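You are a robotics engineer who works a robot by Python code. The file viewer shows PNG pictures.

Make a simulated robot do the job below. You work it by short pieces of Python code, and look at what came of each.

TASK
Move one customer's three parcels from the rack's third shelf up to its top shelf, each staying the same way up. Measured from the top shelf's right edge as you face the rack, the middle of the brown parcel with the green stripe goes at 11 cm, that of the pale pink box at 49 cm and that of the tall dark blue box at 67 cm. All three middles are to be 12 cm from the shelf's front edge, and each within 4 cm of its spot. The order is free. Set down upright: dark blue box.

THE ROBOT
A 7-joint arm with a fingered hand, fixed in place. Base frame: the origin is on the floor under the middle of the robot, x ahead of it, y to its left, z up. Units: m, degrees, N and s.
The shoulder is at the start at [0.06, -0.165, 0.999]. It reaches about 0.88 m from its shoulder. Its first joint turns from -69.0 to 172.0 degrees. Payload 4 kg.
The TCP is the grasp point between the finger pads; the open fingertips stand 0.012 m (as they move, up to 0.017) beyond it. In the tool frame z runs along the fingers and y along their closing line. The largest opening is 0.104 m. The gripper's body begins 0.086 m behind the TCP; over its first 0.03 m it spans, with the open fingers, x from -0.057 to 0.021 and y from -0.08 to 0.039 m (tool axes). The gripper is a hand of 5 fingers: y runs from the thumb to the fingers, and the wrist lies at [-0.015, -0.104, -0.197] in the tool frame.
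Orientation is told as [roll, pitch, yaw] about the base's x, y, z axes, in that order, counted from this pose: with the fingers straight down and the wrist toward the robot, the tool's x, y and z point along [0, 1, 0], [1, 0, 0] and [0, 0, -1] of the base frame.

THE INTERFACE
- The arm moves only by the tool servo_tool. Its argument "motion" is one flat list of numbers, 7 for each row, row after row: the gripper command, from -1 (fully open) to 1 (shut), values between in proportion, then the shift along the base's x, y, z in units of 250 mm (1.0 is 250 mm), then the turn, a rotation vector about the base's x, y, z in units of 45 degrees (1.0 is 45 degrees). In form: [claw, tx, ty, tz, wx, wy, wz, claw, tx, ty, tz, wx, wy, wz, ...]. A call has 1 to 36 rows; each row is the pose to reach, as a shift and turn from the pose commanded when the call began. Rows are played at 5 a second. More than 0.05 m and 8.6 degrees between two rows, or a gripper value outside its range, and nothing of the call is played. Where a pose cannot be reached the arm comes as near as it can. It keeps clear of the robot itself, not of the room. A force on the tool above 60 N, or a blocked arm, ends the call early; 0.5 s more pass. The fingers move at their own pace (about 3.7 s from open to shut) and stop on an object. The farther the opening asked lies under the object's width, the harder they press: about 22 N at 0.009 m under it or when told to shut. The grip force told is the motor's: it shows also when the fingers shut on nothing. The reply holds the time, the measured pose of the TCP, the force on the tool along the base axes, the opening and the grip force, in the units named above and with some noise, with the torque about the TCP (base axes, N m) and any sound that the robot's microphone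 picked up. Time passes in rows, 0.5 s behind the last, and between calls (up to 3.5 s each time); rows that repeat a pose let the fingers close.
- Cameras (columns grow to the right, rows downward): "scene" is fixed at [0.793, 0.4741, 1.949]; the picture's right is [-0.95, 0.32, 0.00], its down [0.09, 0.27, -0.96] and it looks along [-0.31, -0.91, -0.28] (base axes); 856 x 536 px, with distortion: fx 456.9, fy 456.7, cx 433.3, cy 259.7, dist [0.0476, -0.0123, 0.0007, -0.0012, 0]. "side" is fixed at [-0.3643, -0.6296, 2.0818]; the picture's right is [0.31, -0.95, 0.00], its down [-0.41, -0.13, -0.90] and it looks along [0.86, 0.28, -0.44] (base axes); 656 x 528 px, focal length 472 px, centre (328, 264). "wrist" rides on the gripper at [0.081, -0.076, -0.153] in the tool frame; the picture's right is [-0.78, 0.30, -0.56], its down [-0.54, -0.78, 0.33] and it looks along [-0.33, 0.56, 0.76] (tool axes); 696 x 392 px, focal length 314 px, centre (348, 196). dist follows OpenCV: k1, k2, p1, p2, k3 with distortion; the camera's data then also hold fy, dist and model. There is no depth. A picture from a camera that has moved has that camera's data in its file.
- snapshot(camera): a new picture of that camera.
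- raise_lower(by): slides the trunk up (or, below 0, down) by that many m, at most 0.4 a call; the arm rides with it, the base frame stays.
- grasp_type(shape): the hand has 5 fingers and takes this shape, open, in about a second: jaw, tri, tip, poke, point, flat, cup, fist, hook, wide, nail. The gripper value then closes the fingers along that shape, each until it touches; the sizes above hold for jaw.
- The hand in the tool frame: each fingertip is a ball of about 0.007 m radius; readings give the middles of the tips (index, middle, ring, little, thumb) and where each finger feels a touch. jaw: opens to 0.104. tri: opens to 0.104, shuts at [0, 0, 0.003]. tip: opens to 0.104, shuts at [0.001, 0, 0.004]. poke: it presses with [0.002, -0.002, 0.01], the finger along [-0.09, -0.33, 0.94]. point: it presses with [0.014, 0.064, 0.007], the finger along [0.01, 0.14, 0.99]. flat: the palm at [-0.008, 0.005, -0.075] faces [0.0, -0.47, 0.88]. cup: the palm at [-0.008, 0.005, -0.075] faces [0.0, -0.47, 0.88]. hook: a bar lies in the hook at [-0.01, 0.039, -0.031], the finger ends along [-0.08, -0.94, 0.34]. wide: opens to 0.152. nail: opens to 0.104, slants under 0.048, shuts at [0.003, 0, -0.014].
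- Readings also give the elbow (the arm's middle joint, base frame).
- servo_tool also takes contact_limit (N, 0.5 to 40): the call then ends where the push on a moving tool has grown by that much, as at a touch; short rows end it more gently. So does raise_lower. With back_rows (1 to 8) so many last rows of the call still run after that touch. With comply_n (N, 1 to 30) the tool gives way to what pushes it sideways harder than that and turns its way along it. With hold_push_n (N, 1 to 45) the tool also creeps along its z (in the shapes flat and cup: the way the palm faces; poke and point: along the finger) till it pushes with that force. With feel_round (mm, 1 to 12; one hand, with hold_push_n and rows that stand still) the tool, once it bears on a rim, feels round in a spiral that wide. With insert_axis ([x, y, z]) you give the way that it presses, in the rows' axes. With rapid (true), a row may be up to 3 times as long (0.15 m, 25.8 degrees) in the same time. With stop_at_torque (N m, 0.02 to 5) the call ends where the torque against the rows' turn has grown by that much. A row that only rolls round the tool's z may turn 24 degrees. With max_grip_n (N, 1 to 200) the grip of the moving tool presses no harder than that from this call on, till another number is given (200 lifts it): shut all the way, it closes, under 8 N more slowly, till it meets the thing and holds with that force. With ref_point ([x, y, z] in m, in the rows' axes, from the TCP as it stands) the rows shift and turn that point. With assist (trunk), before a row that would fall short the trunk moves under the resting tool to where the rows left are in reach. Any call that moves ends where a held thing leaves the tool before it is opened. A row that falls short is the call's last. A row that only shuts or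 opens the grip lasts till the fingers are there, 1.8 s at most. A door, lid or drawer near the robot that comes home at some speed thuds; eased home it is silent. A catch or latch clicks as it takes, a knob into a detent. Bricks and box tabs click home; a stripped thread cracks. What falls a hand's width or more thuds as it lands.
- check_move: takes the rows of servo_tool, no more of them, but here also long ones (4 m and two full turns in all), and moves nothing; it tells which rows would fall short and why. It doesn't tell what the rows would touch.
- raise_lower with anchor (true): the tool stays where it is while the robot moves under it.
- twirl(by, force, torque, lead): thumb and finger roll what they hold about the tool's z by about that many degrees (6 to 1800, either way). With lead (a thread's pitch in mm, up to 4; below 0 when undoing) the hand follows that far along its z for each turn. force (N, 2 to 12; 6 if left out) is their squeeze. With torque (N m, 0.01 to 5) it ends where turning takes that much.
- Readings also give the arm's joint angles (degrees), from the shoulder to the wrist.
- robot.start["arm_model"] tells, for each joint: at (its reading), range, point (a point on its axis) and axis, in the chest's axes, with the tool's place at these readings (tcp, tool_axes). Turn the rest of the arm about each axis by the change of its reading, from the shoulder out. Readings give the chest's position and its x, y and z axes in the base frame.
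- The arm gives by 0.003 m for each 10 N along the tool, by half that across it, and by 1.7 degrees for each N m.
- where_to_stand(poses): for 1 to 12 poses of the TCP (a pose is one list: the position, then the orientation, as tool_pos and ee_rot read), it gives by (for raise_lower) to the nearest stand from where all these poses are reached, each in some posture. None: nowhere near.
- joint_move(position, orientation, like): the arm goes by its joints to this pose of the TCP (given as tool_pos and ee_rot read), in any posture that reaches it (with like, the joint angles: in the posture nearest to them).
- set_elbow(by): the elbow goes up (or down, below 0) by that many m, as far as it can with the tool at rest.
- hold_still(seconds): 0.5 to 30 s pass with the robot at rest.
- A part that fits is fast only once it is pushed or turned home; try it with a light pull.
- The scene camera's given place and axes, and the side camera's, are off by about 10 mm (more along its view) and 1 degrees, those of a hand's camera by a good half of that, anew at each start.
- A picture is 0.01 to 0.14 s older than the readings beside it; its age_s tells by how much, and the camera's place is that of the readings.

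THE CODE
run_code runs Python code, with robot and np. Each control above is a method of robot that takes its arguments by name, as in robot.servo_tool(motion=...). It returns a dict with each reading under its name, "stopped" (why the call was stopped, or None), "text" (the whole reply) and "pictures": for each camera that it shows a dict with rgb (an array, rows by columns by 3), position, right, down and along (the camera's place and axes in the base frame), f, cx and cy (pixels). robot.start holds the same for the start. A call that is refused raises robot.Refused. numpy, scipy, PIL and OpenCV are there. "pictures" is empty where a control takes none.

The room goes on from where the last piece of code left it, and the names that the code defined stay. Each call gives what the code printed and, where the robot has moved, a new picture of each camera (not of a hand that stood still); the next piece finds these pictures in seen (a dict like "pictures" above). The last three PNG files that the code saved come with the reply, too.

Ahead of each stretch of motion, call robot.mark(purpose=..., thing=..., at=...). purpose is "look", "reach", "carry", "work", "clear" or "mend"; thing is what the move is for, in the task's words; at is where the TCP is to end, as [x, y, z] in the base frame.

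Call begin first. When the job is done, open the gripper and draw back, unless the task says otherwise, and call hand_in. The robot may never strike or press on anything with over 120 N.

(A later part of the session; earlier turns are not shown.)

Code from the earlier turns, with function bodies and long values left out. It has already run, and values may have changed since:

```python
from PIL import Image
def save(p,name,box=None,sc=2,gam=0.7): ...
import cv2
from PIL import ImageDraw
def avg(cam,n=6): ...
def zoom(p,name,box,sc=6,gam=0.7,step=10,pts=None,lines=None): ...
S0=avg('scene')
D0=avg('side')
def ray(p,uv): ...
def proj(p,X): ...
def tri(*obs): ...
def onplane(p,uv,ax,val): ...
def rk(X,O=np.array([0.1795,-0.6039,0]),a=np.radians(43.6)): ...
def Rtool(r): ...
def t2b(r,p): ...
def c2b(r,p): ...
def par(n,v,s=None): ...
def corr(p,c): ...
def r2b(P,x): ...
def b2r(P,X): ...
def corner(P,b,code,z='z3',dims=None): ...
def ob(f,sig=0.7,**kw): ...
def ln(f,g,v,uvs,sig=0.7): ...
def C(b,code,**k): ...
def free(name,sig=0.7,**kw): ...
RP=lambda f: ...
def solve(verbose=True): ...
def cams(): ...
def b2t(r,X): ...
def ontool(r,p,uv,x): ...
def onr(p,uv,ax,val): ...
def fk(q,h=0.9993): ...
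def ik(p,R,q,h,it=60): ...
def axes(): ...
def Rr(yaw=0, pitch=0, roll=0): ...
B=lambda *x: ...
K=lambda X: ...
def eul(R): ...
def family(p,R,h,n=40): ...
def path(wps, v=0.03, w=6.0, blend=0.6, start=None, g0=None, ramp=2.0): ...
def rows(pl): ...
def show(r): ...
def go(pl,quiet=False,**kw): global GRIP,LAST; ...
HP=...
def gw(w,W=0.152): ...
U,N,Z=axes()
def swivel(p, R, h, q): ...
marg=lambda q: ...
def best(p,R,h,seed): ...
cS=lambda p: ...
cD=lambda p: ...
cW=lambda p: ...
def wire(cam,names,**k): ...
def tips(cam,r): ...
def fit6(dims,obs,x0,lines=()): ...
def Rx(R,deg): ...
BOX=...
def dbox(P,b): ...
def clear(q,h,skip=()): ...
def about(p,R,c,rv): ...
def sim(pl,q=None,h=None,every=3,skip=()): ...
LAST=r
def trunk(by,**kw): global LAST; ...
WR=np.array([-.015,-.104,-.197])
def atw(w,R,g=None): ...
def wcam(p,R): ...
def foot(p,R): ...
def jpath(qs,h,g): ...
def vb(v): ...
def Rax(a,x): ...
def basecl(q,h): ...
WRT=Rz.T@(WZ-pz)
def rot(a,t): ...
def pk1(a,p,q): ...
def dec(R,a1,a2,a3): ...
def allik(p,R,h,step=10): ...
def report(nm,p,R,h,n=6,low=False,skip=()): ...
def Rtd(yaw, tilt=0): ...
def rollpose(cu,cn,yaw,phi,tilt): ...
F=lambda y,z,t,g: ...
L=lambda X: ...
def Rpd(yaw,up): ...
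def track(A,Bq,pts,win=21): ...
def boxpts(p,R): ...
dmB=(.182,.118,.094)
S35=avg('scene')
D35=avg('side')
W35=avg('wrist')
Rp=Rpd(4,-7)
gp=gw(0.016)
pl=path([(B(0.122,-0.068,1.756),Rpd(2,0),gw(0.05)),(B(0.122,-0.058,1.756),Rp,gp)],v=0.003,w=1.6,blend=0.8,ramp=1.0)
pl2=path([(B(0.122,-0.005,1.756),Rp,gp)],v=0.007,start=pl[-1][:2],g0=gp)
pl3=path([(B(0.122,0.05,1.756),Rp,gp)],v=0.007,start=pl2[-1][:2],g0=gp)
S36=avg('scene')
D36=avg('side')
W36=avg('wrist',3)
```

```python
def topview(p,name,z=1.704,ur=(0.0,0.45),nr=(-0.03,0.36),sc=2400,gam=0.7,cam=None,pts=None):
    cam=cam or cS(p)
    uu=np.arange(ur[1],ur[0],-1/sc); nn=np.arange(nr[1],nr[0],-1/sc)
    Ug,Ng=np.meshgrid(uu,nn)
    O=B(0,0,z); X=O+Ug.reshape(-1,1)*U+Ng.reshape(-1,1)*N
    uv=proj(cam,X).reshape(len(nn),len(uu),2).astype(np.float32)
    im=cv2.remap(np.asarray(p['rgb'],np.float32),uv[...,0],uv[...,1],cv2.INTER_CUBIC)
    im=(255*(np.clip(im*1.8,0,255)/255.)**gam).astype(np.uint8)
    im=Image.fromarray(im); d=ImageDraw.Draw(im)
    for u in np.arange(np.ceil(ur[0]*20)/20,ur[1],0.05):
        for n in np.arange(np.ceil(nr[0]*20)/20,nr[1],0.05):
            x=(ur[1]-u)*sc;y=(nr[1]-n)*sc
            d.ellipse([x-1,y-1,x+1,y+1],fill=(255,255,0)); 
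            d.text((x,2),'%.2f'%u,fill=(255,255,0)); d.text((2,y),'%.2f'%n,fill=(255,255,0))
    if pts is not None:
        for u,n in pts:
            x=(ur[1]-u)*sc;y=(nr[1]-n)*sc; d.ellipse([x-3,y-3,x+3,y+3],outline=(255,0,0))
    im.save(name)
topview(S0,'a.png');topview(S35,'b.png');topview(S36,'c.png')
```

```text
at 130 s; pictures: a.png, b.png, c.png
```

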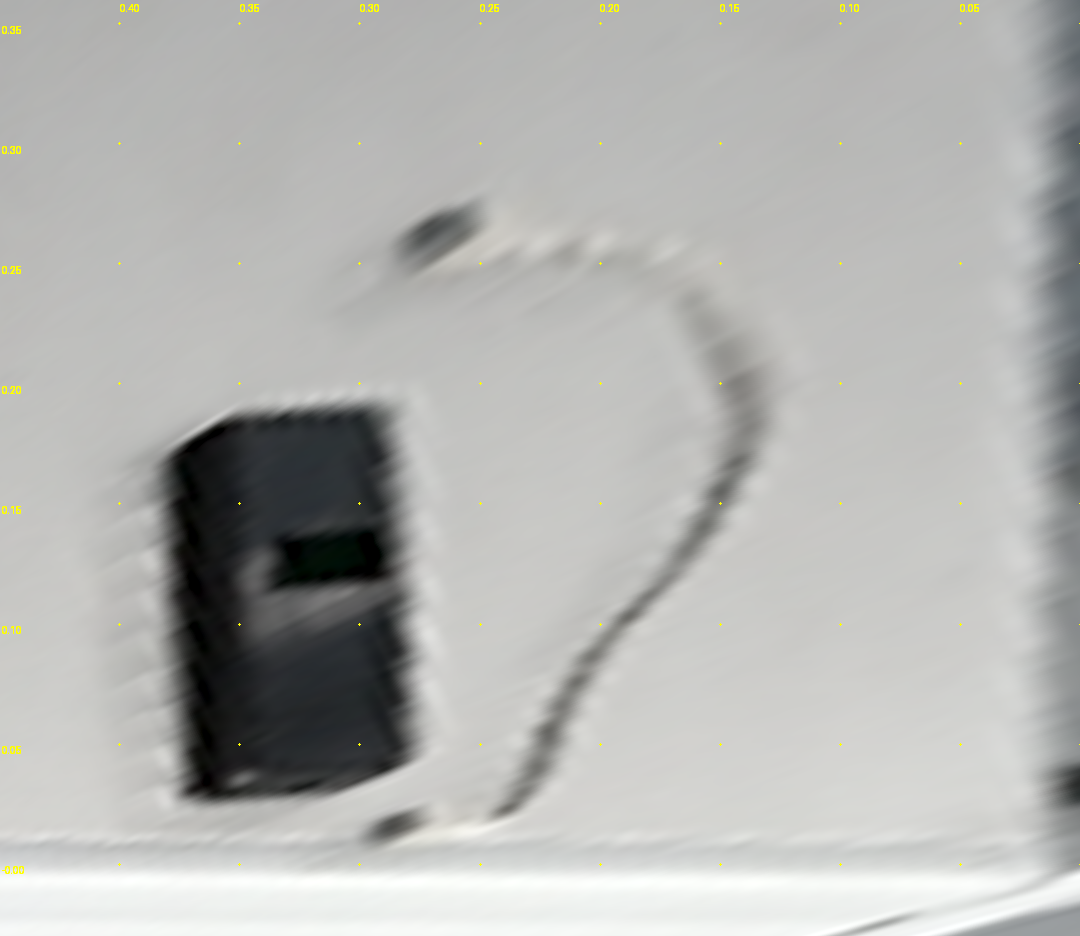

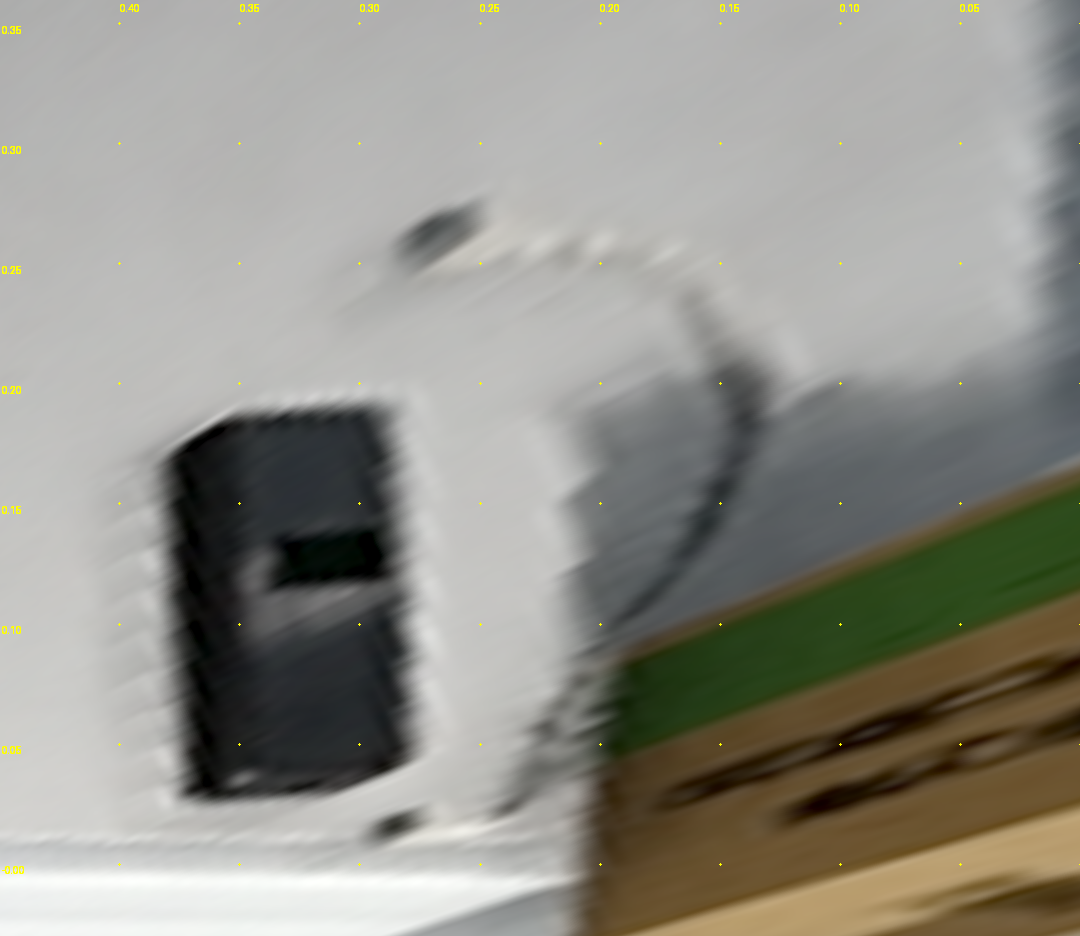

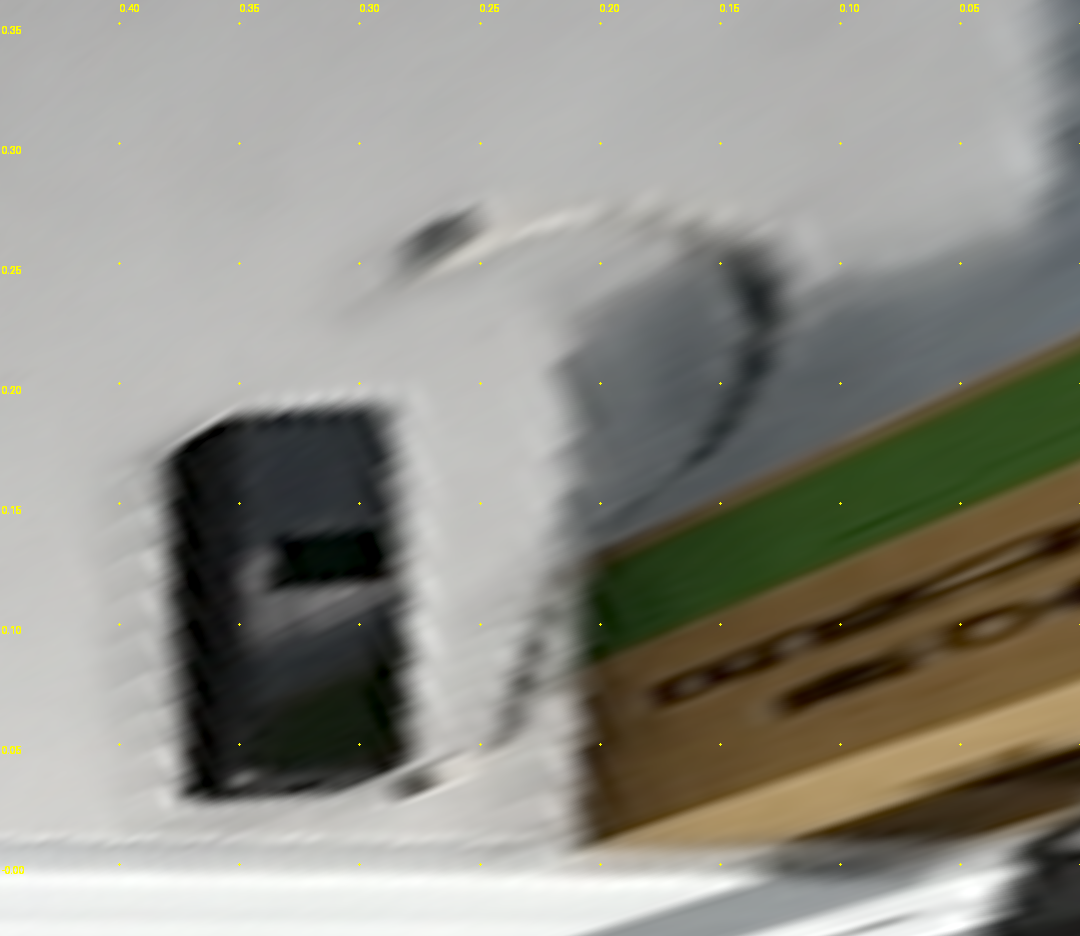

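```python
cs,cd,cw=cS(S36),cD(D36),cW(W36)
f=lambda x,y,b=(360,160),s=5:(b[0]+x/s-.5,b[1]+y/s-.5)
g=lambda x,y:f(x,y,(280,190))
print(dmB)
xb=fit6((0.184,0.12,0.095),[(cs,'TBL',f(422,174)),(cs,'BBL',f(418,366)),(cs,'BFL',f(657,390)),(cs,'TFL',f(662,187)),(cs,'TFR',f(768,143)),
 (cd,'TFL',g(437,218)),(cd,'TBL',g(714,150)),(cd,'TBR',g(1117,345)),(cd,'TFR',g(799,447)),(cd,'BFR',g(770,733)),(cw,'TFL',(243,143))],[0.11,0.07,1.75])
from scipy.optimize import minimize_scalar
def pushsim(c,th,d,vel,L,sup,w=0.184,dp=0.12,n=10):
    c=np.array(c,float); vel=np.array(vel)/np.linalg.norm(vel)
    for i in range(n):
        Rm=np.array([[np.cos(th),-np.sin(th)],[np.sin(th),np.cos(th)]])
        pc=Rm@[d,-dp/2]; S=sup@Rm.T
        def V(om): r=S-pc; return vel+om*np.c_[-r[:,1],r[:,0]]
        om=minimize_scalar(lambda om:np.linalg.norm(V(om),axis=1).sum(),bounds=(-30,30),method='bounded').x
        v=V(om); F=(v/np.linalg.norm(v,axis=1)[:,None]).mean(0); Fl=Rm.T@F
        c=c+(vel+om*np.array([pc[1],-pc[0]]))*L/n; th+=om*L/n
    Rm=np.array([[np.cos(th),-np.sin(th)],[np.sin(th),np.cos(th)]])
    print('d',d,'vel',np.round(vel,2),'com',np.round(c,3),'th %.1f'%np.degrees(th),'LB',np.round(c+Rm@[w/2,dp/2],3),'RF',np.round(c+Rm@[-w/2,-dp/2],3),'LF',np.round(c+Rm@[w/2,-dp/2],3),'mu need %.2f'%abs(Fl[0]/Fl[1]))
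sup4=np.array([[a*0.092,b*0.06] for a in(-1,1) for b in(-1,1)])
for d in(-0.05,-0.065,-0.075):
    for vel in[(0,1),(-0.3,1),(-0.5,1)]:
        pushsim(xb[:2],0,d,vel,0.06,sup4)
```

```text
(0.182, 0.118, 0.094)
centre [0.1095 0.0706 1.7488] rot(u,n,z) [ 0.8086  0.4969 -1.1072] rms 1.0114149462865796
  BFL [0.1999 0.0095 1.6997]
  BFR [0.016  0.013  1.7013]
  BBL [0.2022 0.1295 1.7014]
  BBR [0.0183 0.133  1.703 ]
d -0.05 vel [0. 1.] com [0.124 0.115] th -15.9 LB [0.229 0.147] RF [0.019 0.082] LF [0.196 0.032] mu need 0.05
d -0.05 vel [-0.29  0.96] com [0.108 0.111] th -16.9 LB [0.213 0.142] RF [0.002 0.08 ] LF [0.178 0.027] mu need 0.27
d -0.05 vel [-0.45  0.89] com [0.099 0.106] th -17.7 LB [0.205 0.136] RF [-0.007  0.077] LF [0.168 0.021] mu need 1.71
d -0.065 vel [0. 1.] com [0.124 0.11 ] th -16.7 LB [0.23 0.14] RF [0.019 0.079] LF [0.195 0.026] mu need 0.03
d -0.065 vel [-0.29  0.96] com [0.107 0.107] th -16.7 LB [0.212 0.138] RF [0.002 0.076] LF [0.178 0.023] mu need 0.26
d -0.065 vel [-0.45  0.89] com [0.098 0.103] th -17.0 LB [0.203 0.133] RF [-0.008  0.072] LF [0.168 0.018] mu need 1.95
d -0.075 vel [0. 1.] com [0.124 0.106] th -16.9 LB [0.23  0.137] RF [0.019 0.076] LF [0.195 0.022] mu need 0.02
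d -0.075 vel [-0.29  0.96] com [0.106 0.105] th -16.4 LB [0.212 0.136] RF [0.001 0.073] LF [0.178 0.021] mu need 0.26
d -0.075 vel [-0.45  0.89] com [0.097 0.101] th -16.5 LB [0.202 0.132] RF [-0.008  0.069] LF [0.168 0.017] mu need 2.10
at 130 s; pictures: none, as the robot has not moved
```

```python
pushsim([0.1095,0.069],np.radians(-1),-0.042,(-0.22,1),0.05,sup4)
Rq=Rpd(-20,-7); it=np.array([0.0062,0.0163,0.0051])
ati=lambda u,n,R=Rq:B(u,n,1.771)-R@it
e=np.array([0.066,0.002])+0.052*np.array([-0.22,1])/np.hypot(0.22,1)
pl=path([(B(0.108,-0.014,1.756),Rpd(-1,-7),gp),(ati(0.072,-0.012),Rq,gp),(ati(*e),Rq,gp)],v=0.009,w=4,blend=0.8)
print(len(pl),K(pl[-1][0]))
sim(pl)
for p,R,g in pl[::2]+pl[-1:]:
    print([np.round(K(p+R@np.array(t))[:2],3).tolist() for t in LAST['fingertips']], np.round(K(p+R@[-0.058,0.03,-0.06]),3))
print(robot.check_move(motion=rows(pl))['text'][:60])
```

```text
d -0.042 vel [-0.21  0.98] com [0.112 0.106] th -14.7 LB [0.216 0.141] RF [0.007 0.071] LF [0.185 0.025] mu need 0.17
17 [0.0514 0.044  1.7554]
0 [153.  47. -45.  63.  22. -73.  -4.] e0.0001 tcp [ 0.12  -0.006  1.756] elb [ 0.12 -0.16  1.36] (0.102, 'elbow', 'shelf3') (0.022, 'beam4')
3 [154.  47. -48.  65.  15. -74.  -4.] e0.0000 tcp [ 0.1   -0.015  1.756] elb [ 0.12 -0.16  1.36] (0.103, 'elbow', 'shelf3') (0.031, 'beam4')
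6 [155.  48. -52.  66.   7. -74.  -3.] e0.0000 tcp [ 0.077 -0.019  1.756] elb [ 0.12 -0.16  1.36] (0.101, 'elbow', 'shelf3') (0.034, 'beam4')
9 [154.  48. -54.  65.   3. -72.  -2.] e0.0001 tcp [ 0.064 -0.005  1.755] elb [ 0.12 -0.16  1.36] (0.097, 'elbow', 'shelf3') (0.02, 'beam4')
12 [154.  49. -54.  61.   3. -67.  -2.] e0.0001 tcp [0.058 0.02  1.755] elb [ 0.12 -0.16  1.36] (0.075, 'flange', 'beam4') (0.0, 'beam4')
15 [153.  49. -54.  57.   3. -63.  -2.] e0.0001 tcp [0.052 0.042 1.755] elb [ 0.12 -0.16  1.36] (0.053, 'flange', 'beam4') (0.0, 'beam4')
16 [153.  49. -54.  57.   3. -63.  -2.] e0.0000 tcp [0.051 0.044 1.755] elb [ 0.12 -0.16  1.36] (0.051, 'flange', 'beam4') (0.0, 'beam4')
[[0.127, 0.001], [0.109, 0.0], [0.093, -0.002], [0.078, -0.014], [0.12, -0.004]] [ 0.059 -0.059  1.793]
[[0.114, -0.006], [0.096, -0.008], [0.08, -0.012], [0.066, -0.024], [0.108, -0.011]] [ 0.051 -0.07   1.793]
[[0.097, -0.009], [0.08, -0.013], [0.065, -0.019], [0.052, -0.033], [0.092, -0.015]] [ 0.043 -0.081  1.793]
[[0.081, -0.01], [0.065, -0.017], [0.05, -0.024], [0.04, -0.04], [0.077, -0.017]] [ 0.037 -0.089  1.793]
[[0.07, -0.004], [0.055, -0.011], [0.041, -0.02], [0.031, -0.036], [0.066, -0.011]] [ 0.031 -0.085  1.793]
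[[0.066, 0.012], [0.05, 0.005], [0.036, -0.004], [0.026, -0.02], [0.062, 0.005]] [ 0.027 -0.069  1.793]
[[0.061, 0.028], [0.046, 0.021], [0.032, 0.012], [0.022, -0.004], [0.057, 0.021]] [ 0.023 -0.053  1.793]
[[0.057, 0.045], [0.041, 0.037], [0.027, 0.029], [0.018, 0.012], [0.053, 0.038]] [ 0.018 -0.036  1.793]
[[0.055, 0.053], [0.039, 0.045], [0.025, 0.037], [0.016, 0.02], [0.051, 0.046]] [ 0.016 -0.028  1.793]
[[0.055, 0.053], [0.039, 0.045], [0.025, 0.037], [0.016, 0.02], [0.051, 0.046]] [ 0.016 -0.028  1.793]
every row is in reach
fingertips at the last pose, as now be
at 130 s; pictures: scene, wrist, side
```

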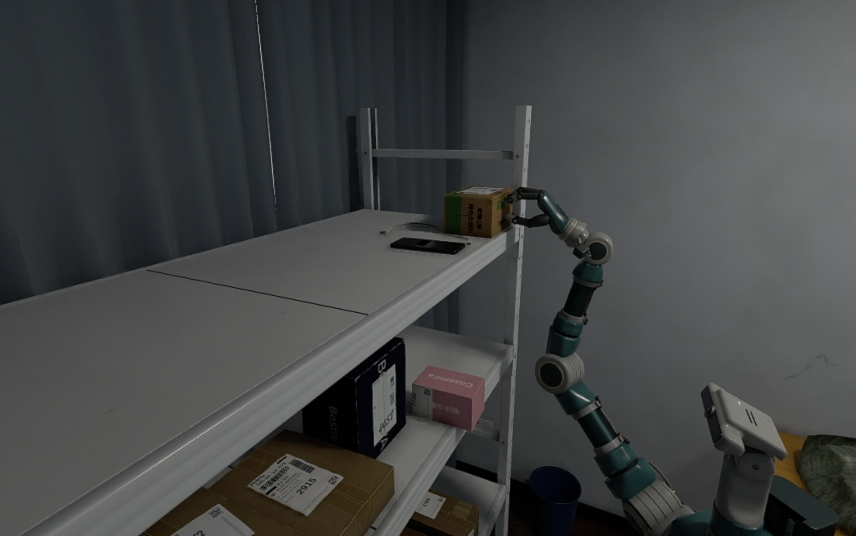

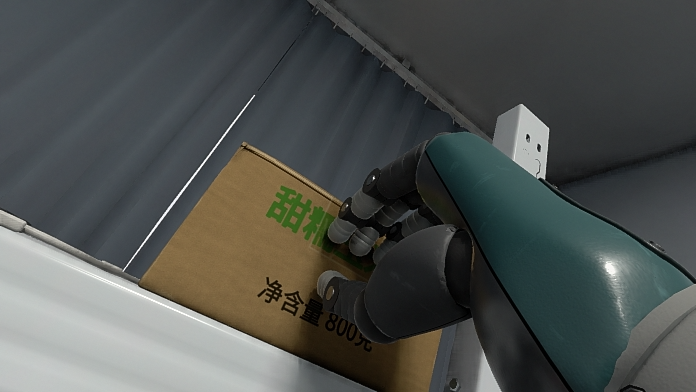

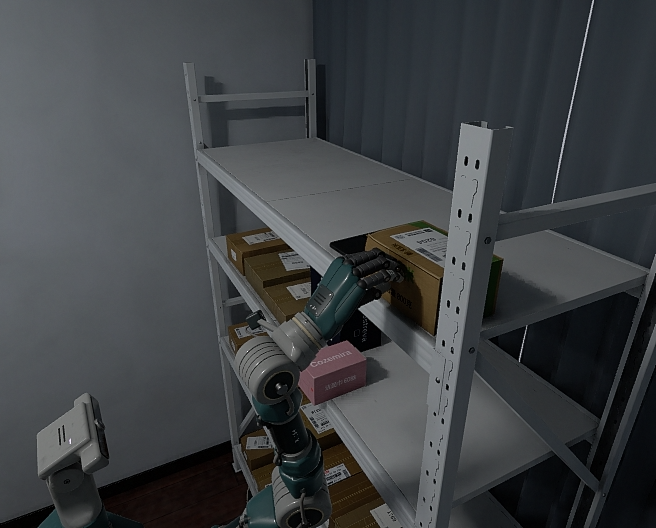

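```python
robot.mark(purpose='work',thing='brown parcel with the green stripe',at=[float(x) for x in pl[-1][0]])
r=go(pl)
S37=avg('scene');D37=avg('side');W37=avg('wrist',3)
topview(S37,'a.png')
zoom(S37,'b.png',(360,160,620,300),sc=5,step=20)
zoom(D37,'c.png',(300,190,540,380),sc=5,step=20)
```

```text
time: 133.7
tool_pos: [0.2455, -0.6003, 1.7553]
ee_rot: [1.1, -82.7, -65.9]
contact_force: [-1.8, 0.7, 0.3]
torque: [0.01, -0.06, -0.03]
grip_width: 0.0175
grip_force: 0.0
shape: wide
fingertips: [[0.0059, 0.0148, 0.0047], [-0.0112, 0.0146, 0.004], [-0.0271, 0.0148, 0.0003], [-0.0432, 0.0181, -0.0121], [0.0001, -0.0157, 0.0038]]
touch: [[0.0095, 0.0162, 0.0111], -, -, -, -]
joint angles: [152.8, 47.9, -51.6, 57.0, 2.2, -63.8, -3.1]
elbow: [0.1611, -0.4078, 1.3559]
joints allow a turn about the tool's z of: [70.0, -50.0]
trunk travel left (down, up): [-0.635, 0.275]
chest position: [0.0011, -0.004, 1.1384]
chest axes: [[1.0, 0.0, 0.0], [0.0, 1.0, 0.0034], [0.0, -0.0034, 1.0]]
  rack tcp [0.049  0.043  1.7553] elbow [ 0.1263 -0.1524  1.3559]
at 134 s; pictures: scene, wrist, side, a.png, b.png, c.png
```

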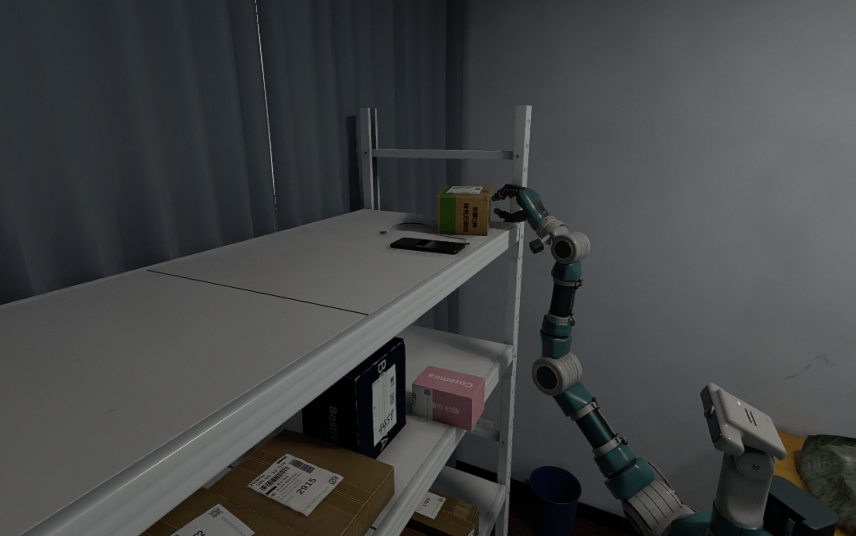

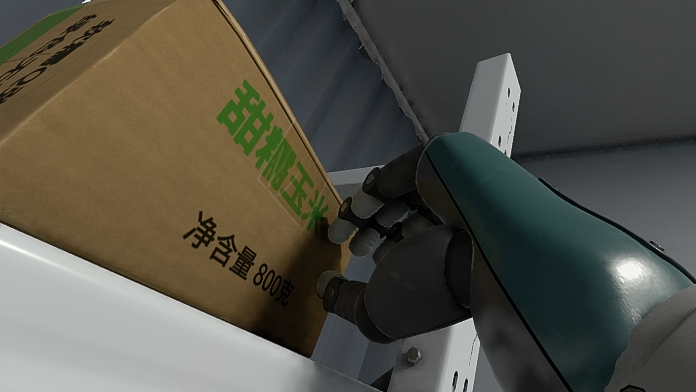

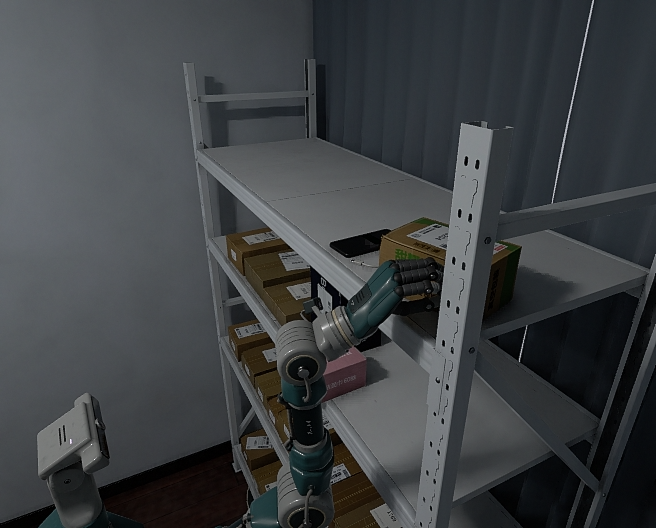

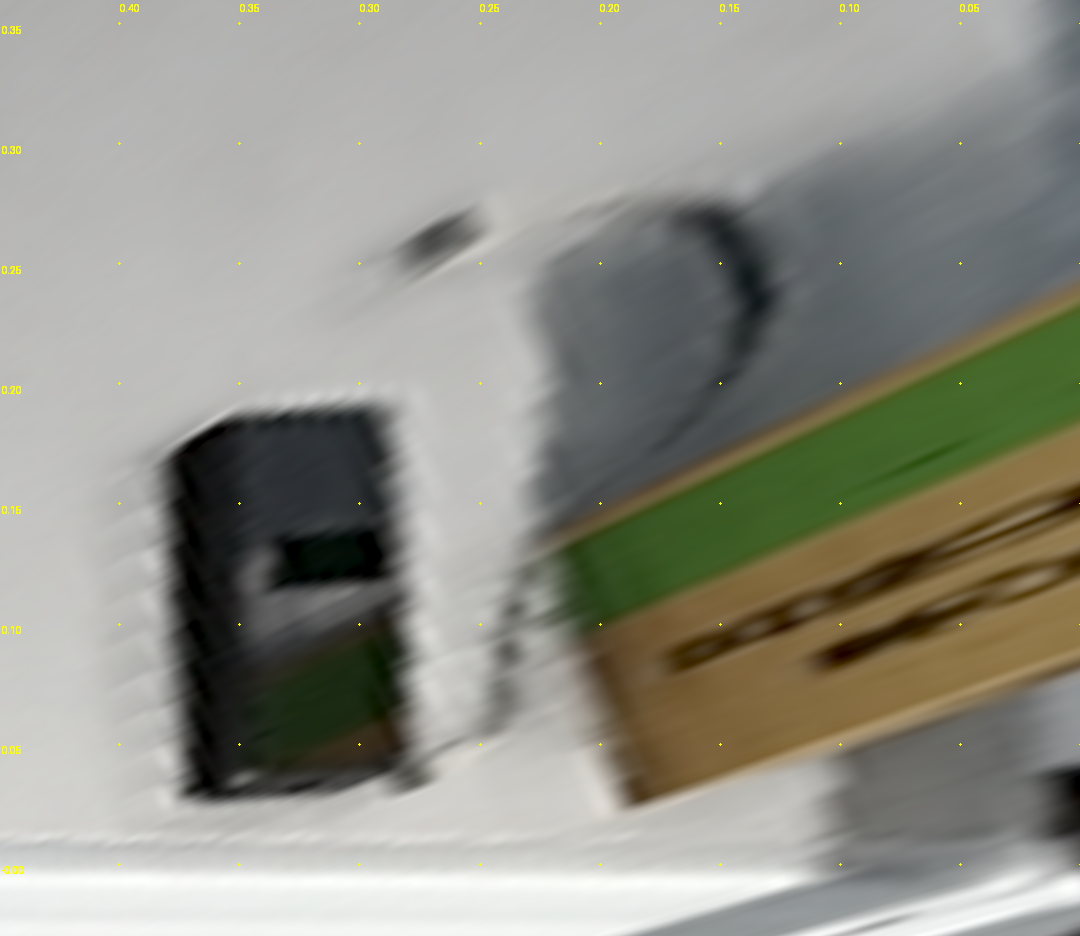

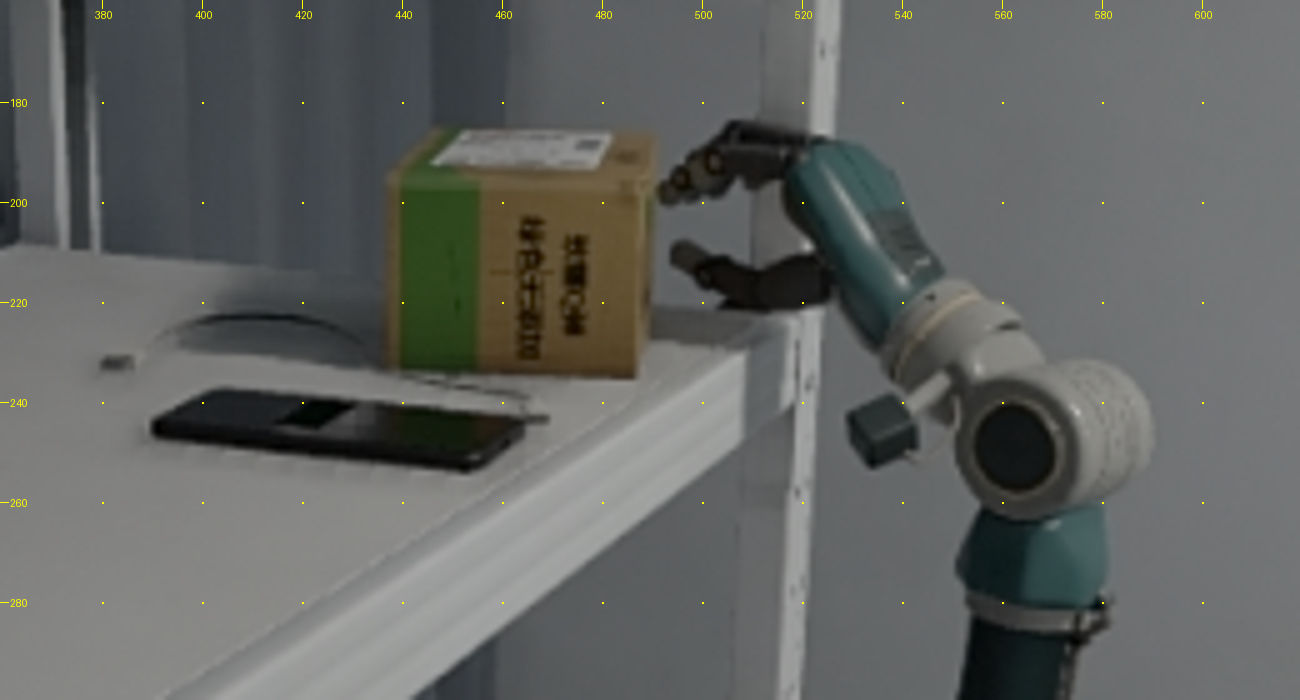

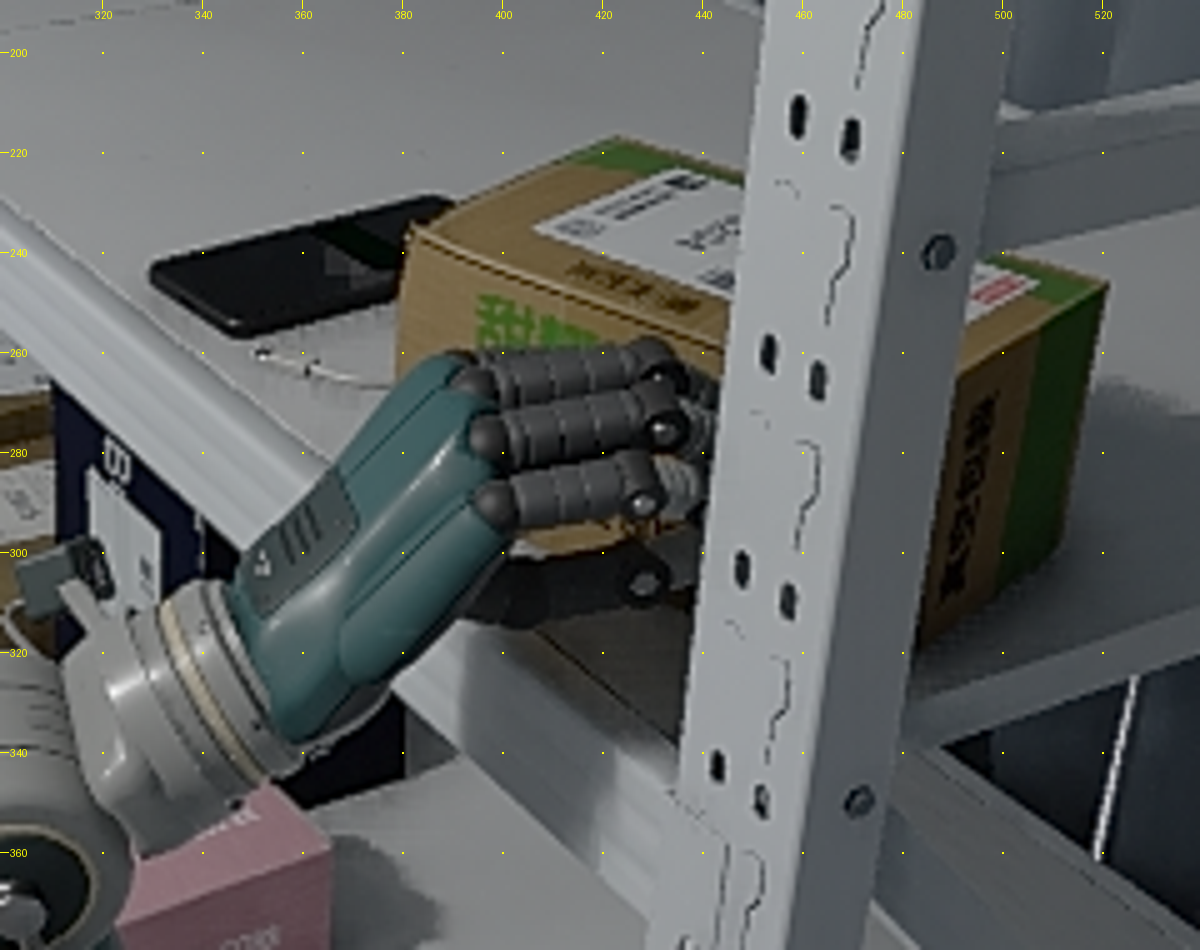

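```python
cs,cd,cw=cS(S37),cD(D37),cW(W37)
g=lambda x,y:f(x,y,(300,190))
xb=fit6((0.184,0.12,0.095),[(cs,'TBL',f(388,176)),(cs,'BBL',f(386,369)),(cs,'BFL',f(637,378)),(cs,'TFL',f(642,179)),(cs,'TFR',f(657,134)),(cs,'TBR',f(437,128)),
 (cd,'TFL',g(409,222)),(cd,'TBL',g(618,135)),(cd,'TBR',g(1110,283)),(cd,'BBR',g(1062,552)),(cw,'BFR',(310,358))],[0.11,0.1,1.75])
print('off target',np.hypot(xb[0]-0.11,xb[1]-0.12))
BOX['brown']=([0.005,0.025,1.702],[0.22,0.19,1.797])
zoom(S37,'a.png',(270,310,520,500),sc=5,gam=0.5,step=20)
zoom(D0,'b.png',(270,230,450,420),sc=5,gam=0.5,step=20)
```

```text
centre [0.1128 0.1081 1.7491] rot(u,n,z) [ -0.4016  -0.188  -16.979 ] rms 0.5758488418077738
  BFL [0.1833 0.0235 1.7024]
  BFR [0.0073 0.0772 1.7016]
  BBL [0.2184 0.1382 1.7016]
  BBR [0.0424 0.192  1.7008]
off target 0.012236459821346224
at 134 s; pictures: a.png, b.png
```

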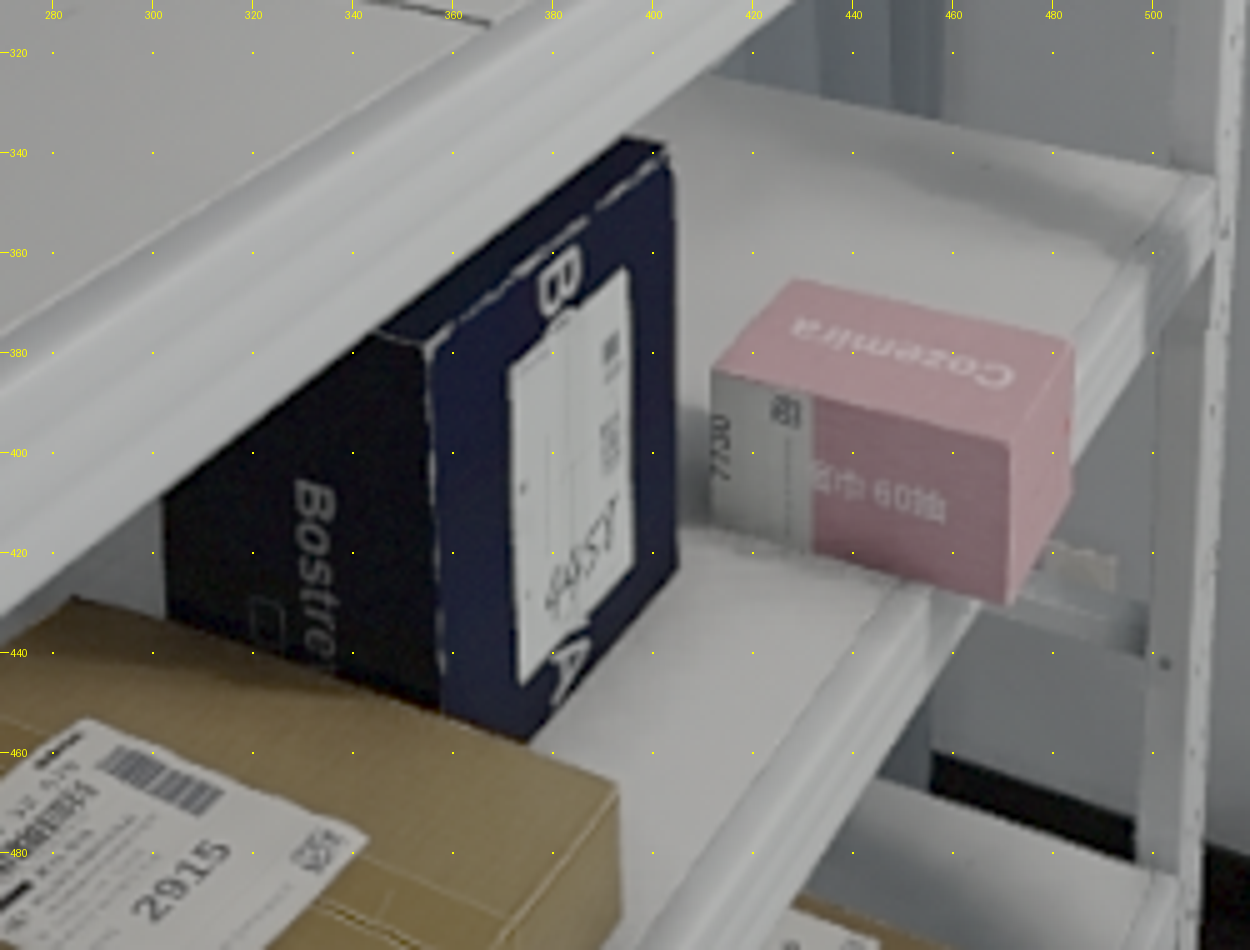

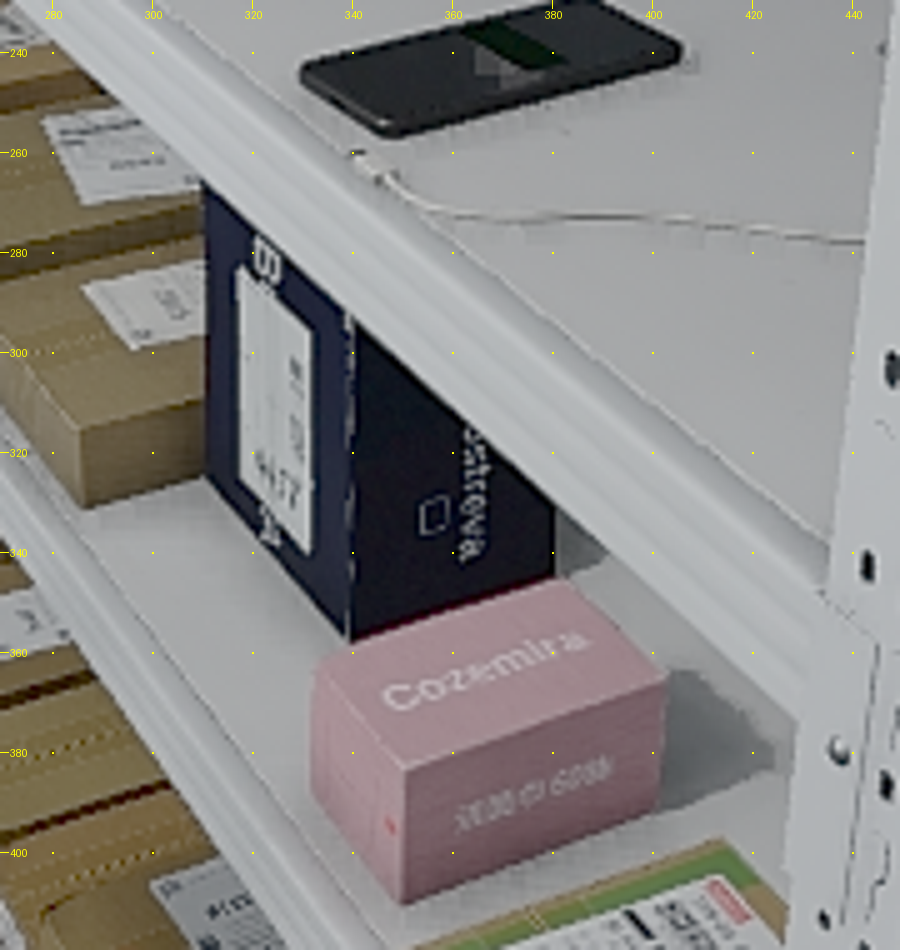

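```python
print(robot.start['arm_model'] if len(str(robot.start['arm_model']))<2500 else '')
for h in(1.3,1.41):
    for pit in(-10,-18):
        report('grasp p%d'%pit,B(0.466,0.162,1.52),Rr(90,pit),h,n=7)
report('turned',B(0.5,0.06,1.55),Rr(30,-5),1.41,n=7,skip=('blue',))
report('hang',B(0.52,0.06,1.595),Rr(30,15),1.41,n=7,skip=('blue',))
report('out',B(0.58,-0.17,1.62),Rr(50,15),1.41,n=7,skip=('blue',))
report('up',B(0.58,-0.17,1.97),Rr(60,15),1.41,n=7,skip=('blue',))
report('touch',B(0.55,0.04,1.95),Rr(62,12),1.41,n=7,skip=('blue',))
report('final',B(0.597,0.11,1.882),Rr(80,-16),1.41,n=7,skip=('blue',))
```

```text
{'at': [162.57, 0.55, -106.48, 25.86, 120.34, -115.19, 26.91], 'range': [[-66.0, 170.0], [-23.0, 147.0], [-147.0, 147.0], [2.0, 144.0], [-164.0, 164.0], [-115.0, 115.0], [-172.0, 172.0]], 'point': [[0.0586, -0.0938, 0.0001], [0.0586, -0.1638, 0.0002], [0.089, -0.1647, 0.0975], [0.1654, -0.1476, 0.3232], [0.2028, -0.1229, 0.4174], [0.2871, -0.0335, 0.597], [0.3203, -0.0336, 0.5531]], 'axis': [[0.0, -1.0, 0.0012], [0.9545, -0.0004, -0.2982], [0.2982, -0.0086, 0.9545], [-0.9145, 0.284, 0.2883], [0.3876, 0.4104, 0.8254], [0.3617, -0.8913, 0.2734], [0.6022, -0.0005, -0.7983]], 'slides': [False, False, False, False, False, False, False], 'tcp': [0.3917, -0.0187, 0.3998], 'tool_axes': [[-0.0004, 1.0, -0.0009], [1.0, 0.0004, 0.0005], [0.0005, -0.0009, -1.0]]}
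grasp p-10 h 1.3 35 wrist dist 0.487
     [ 162.   74. -147.   92.   77.   -6.  124.] [ 0.03 -0.13  1.39] (0.02, 'flange', 'pink') 
     [-10. 146. -19.  92. -70. -37. -46.] [ 0.14 -0.21  1.57] (0.016, 'wrist', 'pink') 
     [ -5. 126.  -1.  92. -79. -16. -59.] [ 0.06 -0.18  1.5 ] (0.018, 'wrist', 'pink') 
     [-18. 106.  33.  92.  77.  -6. 124.] [ 0.03 -0.13  1.39] (0.02, 'flange', 'pink') 
     [125.  -7. 101.  92. -27. -88.  -0.] [ 0.44 -0.22  1.49] (0.017, 'wrist', 'pink') 
     [145.   1. 124.  92. -44. -75. -19.] [ 0.36 -0.24  1.57] (0.015, 'wrist', 'pink') 
     [160.  15. 144.  92. -59. -57. -33.] [ 0.25 -0.23  1.6 ] (0.015, 'wrist', 'pink') 
grasp p-18 h 1.3 0 wrist dist 0.480
grasp p-10 h 1.41 38 wrist dist 0.460
     [ 92.  86. -82.  99.  22.  -6. 165.] [ 0.02 -0.13  1.42] (0.02, 'flange', 'pink') 
     [-15. 134. -15.  99. -64. -42. -68.] [ 0.11 -0.17  1.63] (0.02, 'flange', 'pink') 
     [-11. 120.  -5.  99. -67. -28. -79.] [ 0.05 -0.15  1.57] (0.02, 'flange', 'pink') 
     [-12. 105.   9.  99. -63. -14. -97.] [ 0.02 -0.14  1.5 ] (0.02, 'flange', 'pink') 
     [108.  -9.  98.  99.  -9. -97.  -1.] [ 0.48 -0.19  1.51] (0.017, 'wrist', 'pink') 
     [128.  -1. 121.  99. -29. -89. -23.] [ 0.41 -0.19  1.61] (0.014, 'wrist', 'pink') 
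     [150.  19. 145.  99. -50. -69. -47.] [ 0.26 -0.19  1.68] (0.016, 'wrist', 'pink') 
grasp p-18 h 1.41 0 wrist dist 0.458
turned h 1.41 30 wrist dist 0.371
     [ 148.   38. -142.  119.   38. -104. -154.] [ 0.2  -0.14  1.64] (0.078, 'elbow', 'beam4') 
     [ 131.   49. -119.  119.   23. -113. -170.] [ 0.18 -0.09  1.56] (0.073, 'elbow', 'beam4') 
     [  63.   36.  -35.  119.  -29. -110.  134.] [ 0.27 -0.08  1.3 ] (0.015, 'elbow', 'shelf3') 
     [ 52.  13. -13. 119. -48. -94. 113.] [ 0.37 -0.15  1.22] (0.079, 'fore', 'pink') 
     [ 50.  -3.  -2. 119. -57. -79. 102.] [ 0.43 -0.22  1.21] (0.09, 'flange', 'pink') 
     [ 51. -20.   9. 119. -64. -64.  93.] [ 0.49 -0.29  1.22] (0.09, 'flange', 'pink') 
     [ -49.  131.   61.  119.   23. -113. -170.] [ 0.18 -0.09  1.56] (0.073, 'elbow', 'beam4') 
hang h 1.41 23 wrist dist 0.432
     [ 138.   43. -113.  105.   47. -109.  171.] [ 0.2  -0.12  1.6 ] (0.049, 'flange', 'beam4') 
     [ 128.   45.  -99.  105.   39. -115.  165.] [ 0.21 -0.09  1.56] (0.049, 'flange', 'beam4') 
     [  72.    9.  -14.  105.  -44. -112.   95.] [ 0.42 -0.13  1.33] (0.023, 'elbow', 'pink') 
     [ 70.  -6.  -2. 105. -58. -99.  84.] [ 0.48 -0.19  1.31] (0.048, 'flange', 'beam4') 
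     [ 70. -14.   5. 105. -64. -92.  80.] [ 0.51 -0.22  1.32] (0.048, 'flange', 'beam4') 
     [ 71. -21.  11. 105. -70. -85.  77.] [ 0.53 -0.26  1.33] (0.048, 'flange', 'beam4') 
     [ -52.  135.   81.  105.   39. -115.  165.] [ 0.21 -0.09  1.56] (0.049, 'flange', 'beam4') 
out h 1.41 2 wrist dist 0.367
     [ 162.   24. -113.  119. -101.  102.    7.] [ 0.21 -0.24  1.71] (0.16, 'elbow', 'beam4') 
     [ 153.   27. -104.  119. -106.  111.    5.] [ 0.23 -0.2   1.69] (0.125, 'elbow', 'beam4') 
up h 1.41 29 wrist dist 0.643
     [ 168.    3. -110.   34.   88.  -91.  117.] [ 0.28 -0.34  1.74] (0.265, 'elbow', 'beam4') 
     [162.   4. -91.  34.  69. -97. 116.] [ 0.3  -0.32  1.73] (0.249, 'elbow', 'beam4') 
     [ 154.    2.  -62.   34.   39. -104.  110.] [ 0.33 -0.3   1.72] (0.243, 'elbow', 'beam4') 
     [ 150.   -2.  -42.   34.   19. -107.  105.] [ 0.36 -0.3   1.71] (0.245, 'elbow', 'beam4') 
     [ 146.   -9.  -14.   34.  -13. -107.   96.] [ 0.39 -0.31  1.7 ] (0.245, 'elbow', 'beam4') 
     [ 145.  -15.    5.   34.  -33. -105.   90.] [ 0.41 -0.33  1.69] (0.257, 'elbow', 'beam4') 
     [148. -23.  35.  34. -63. -98.  84.] [ 0.42 -0.37  1.69] (0.29, 'elbow', 'beam4') 
touch h 1.41 55 wrist dist 0.651
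     [ 160.   12. -140.   27.  113.  -65.  104.] [ 0.27 -0.27  1.72] (0.187, 'elbow', 'beam4') 
     [152.  16. -99.  27.  74. -74. 104.] [ 0.28 -0.23  1.7 ] (0.159, 'elbow', 'beam4') 
     [142.  13. -47.  27.  27. -83.  97.] [ 0.32 -0.21  1.68] (0.161, 'elbow', 'beam4') 
     [137.   3.   2.  27. -21. -84.  85.] [ 0.37 -0.23  1.67] (0.159, 'elbow', 'beam4') 
     [141.  -6.  42.  27. -59. -78.  77.] [ 0.38 -0.27  1.68] (0.186, 'elbow', 'beam4') 
     [ 151.  -10.   92.   27. -107.  -66.   76.] [ 0.37 -0.31  1.71] (0.225, 'fore', 'beam4') 
     [ 161.   -5.  142.   27. -160.  -58.   85.] [ 0.33 -0.32  1.73] (0.229, 'flange', 'beam4') 
final h 1.41 67 wrist dist 0.585
     [ 159.   31. -144.   62.   78.  -17.  157.] [ 0.19 -0.19  1.68] (0.061, 'wrist', 'beam4') 
     [131.  41. -83.  62.  54. -42. 135.] [ 0.22 -0.11  1.59] (0.022, 'fore', 'beam4') 
     [105.  22. -16.  62.  22. -61. 104.] [ 0.35 -0.1   1.51] (0.01, 'fore', 'beam4') 
     [110.  -7.  36.  62. -13. -64.  69.] [ 0.47 -0.19  1.54] (0.041, 'fore', 'beam4') 
     [-36. 140.  71.  62.  64. -32. 144.] [ 0.2  -0.14  1.63] (0.038, 'fore', 'beam4') 
     [143. -18. 106.  62. -52. -44.  32.] [ 0.43 -0.31  1.67] (0.051, 'wrist', 'beam4') 
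     [159.  -6. 144.  62. -71. -25.  14.] [ 0.34 -0.32  1.72] (0.05, 'wrist', 'beam4')
at 134 s; pictures: none, as the robot has not moved
```

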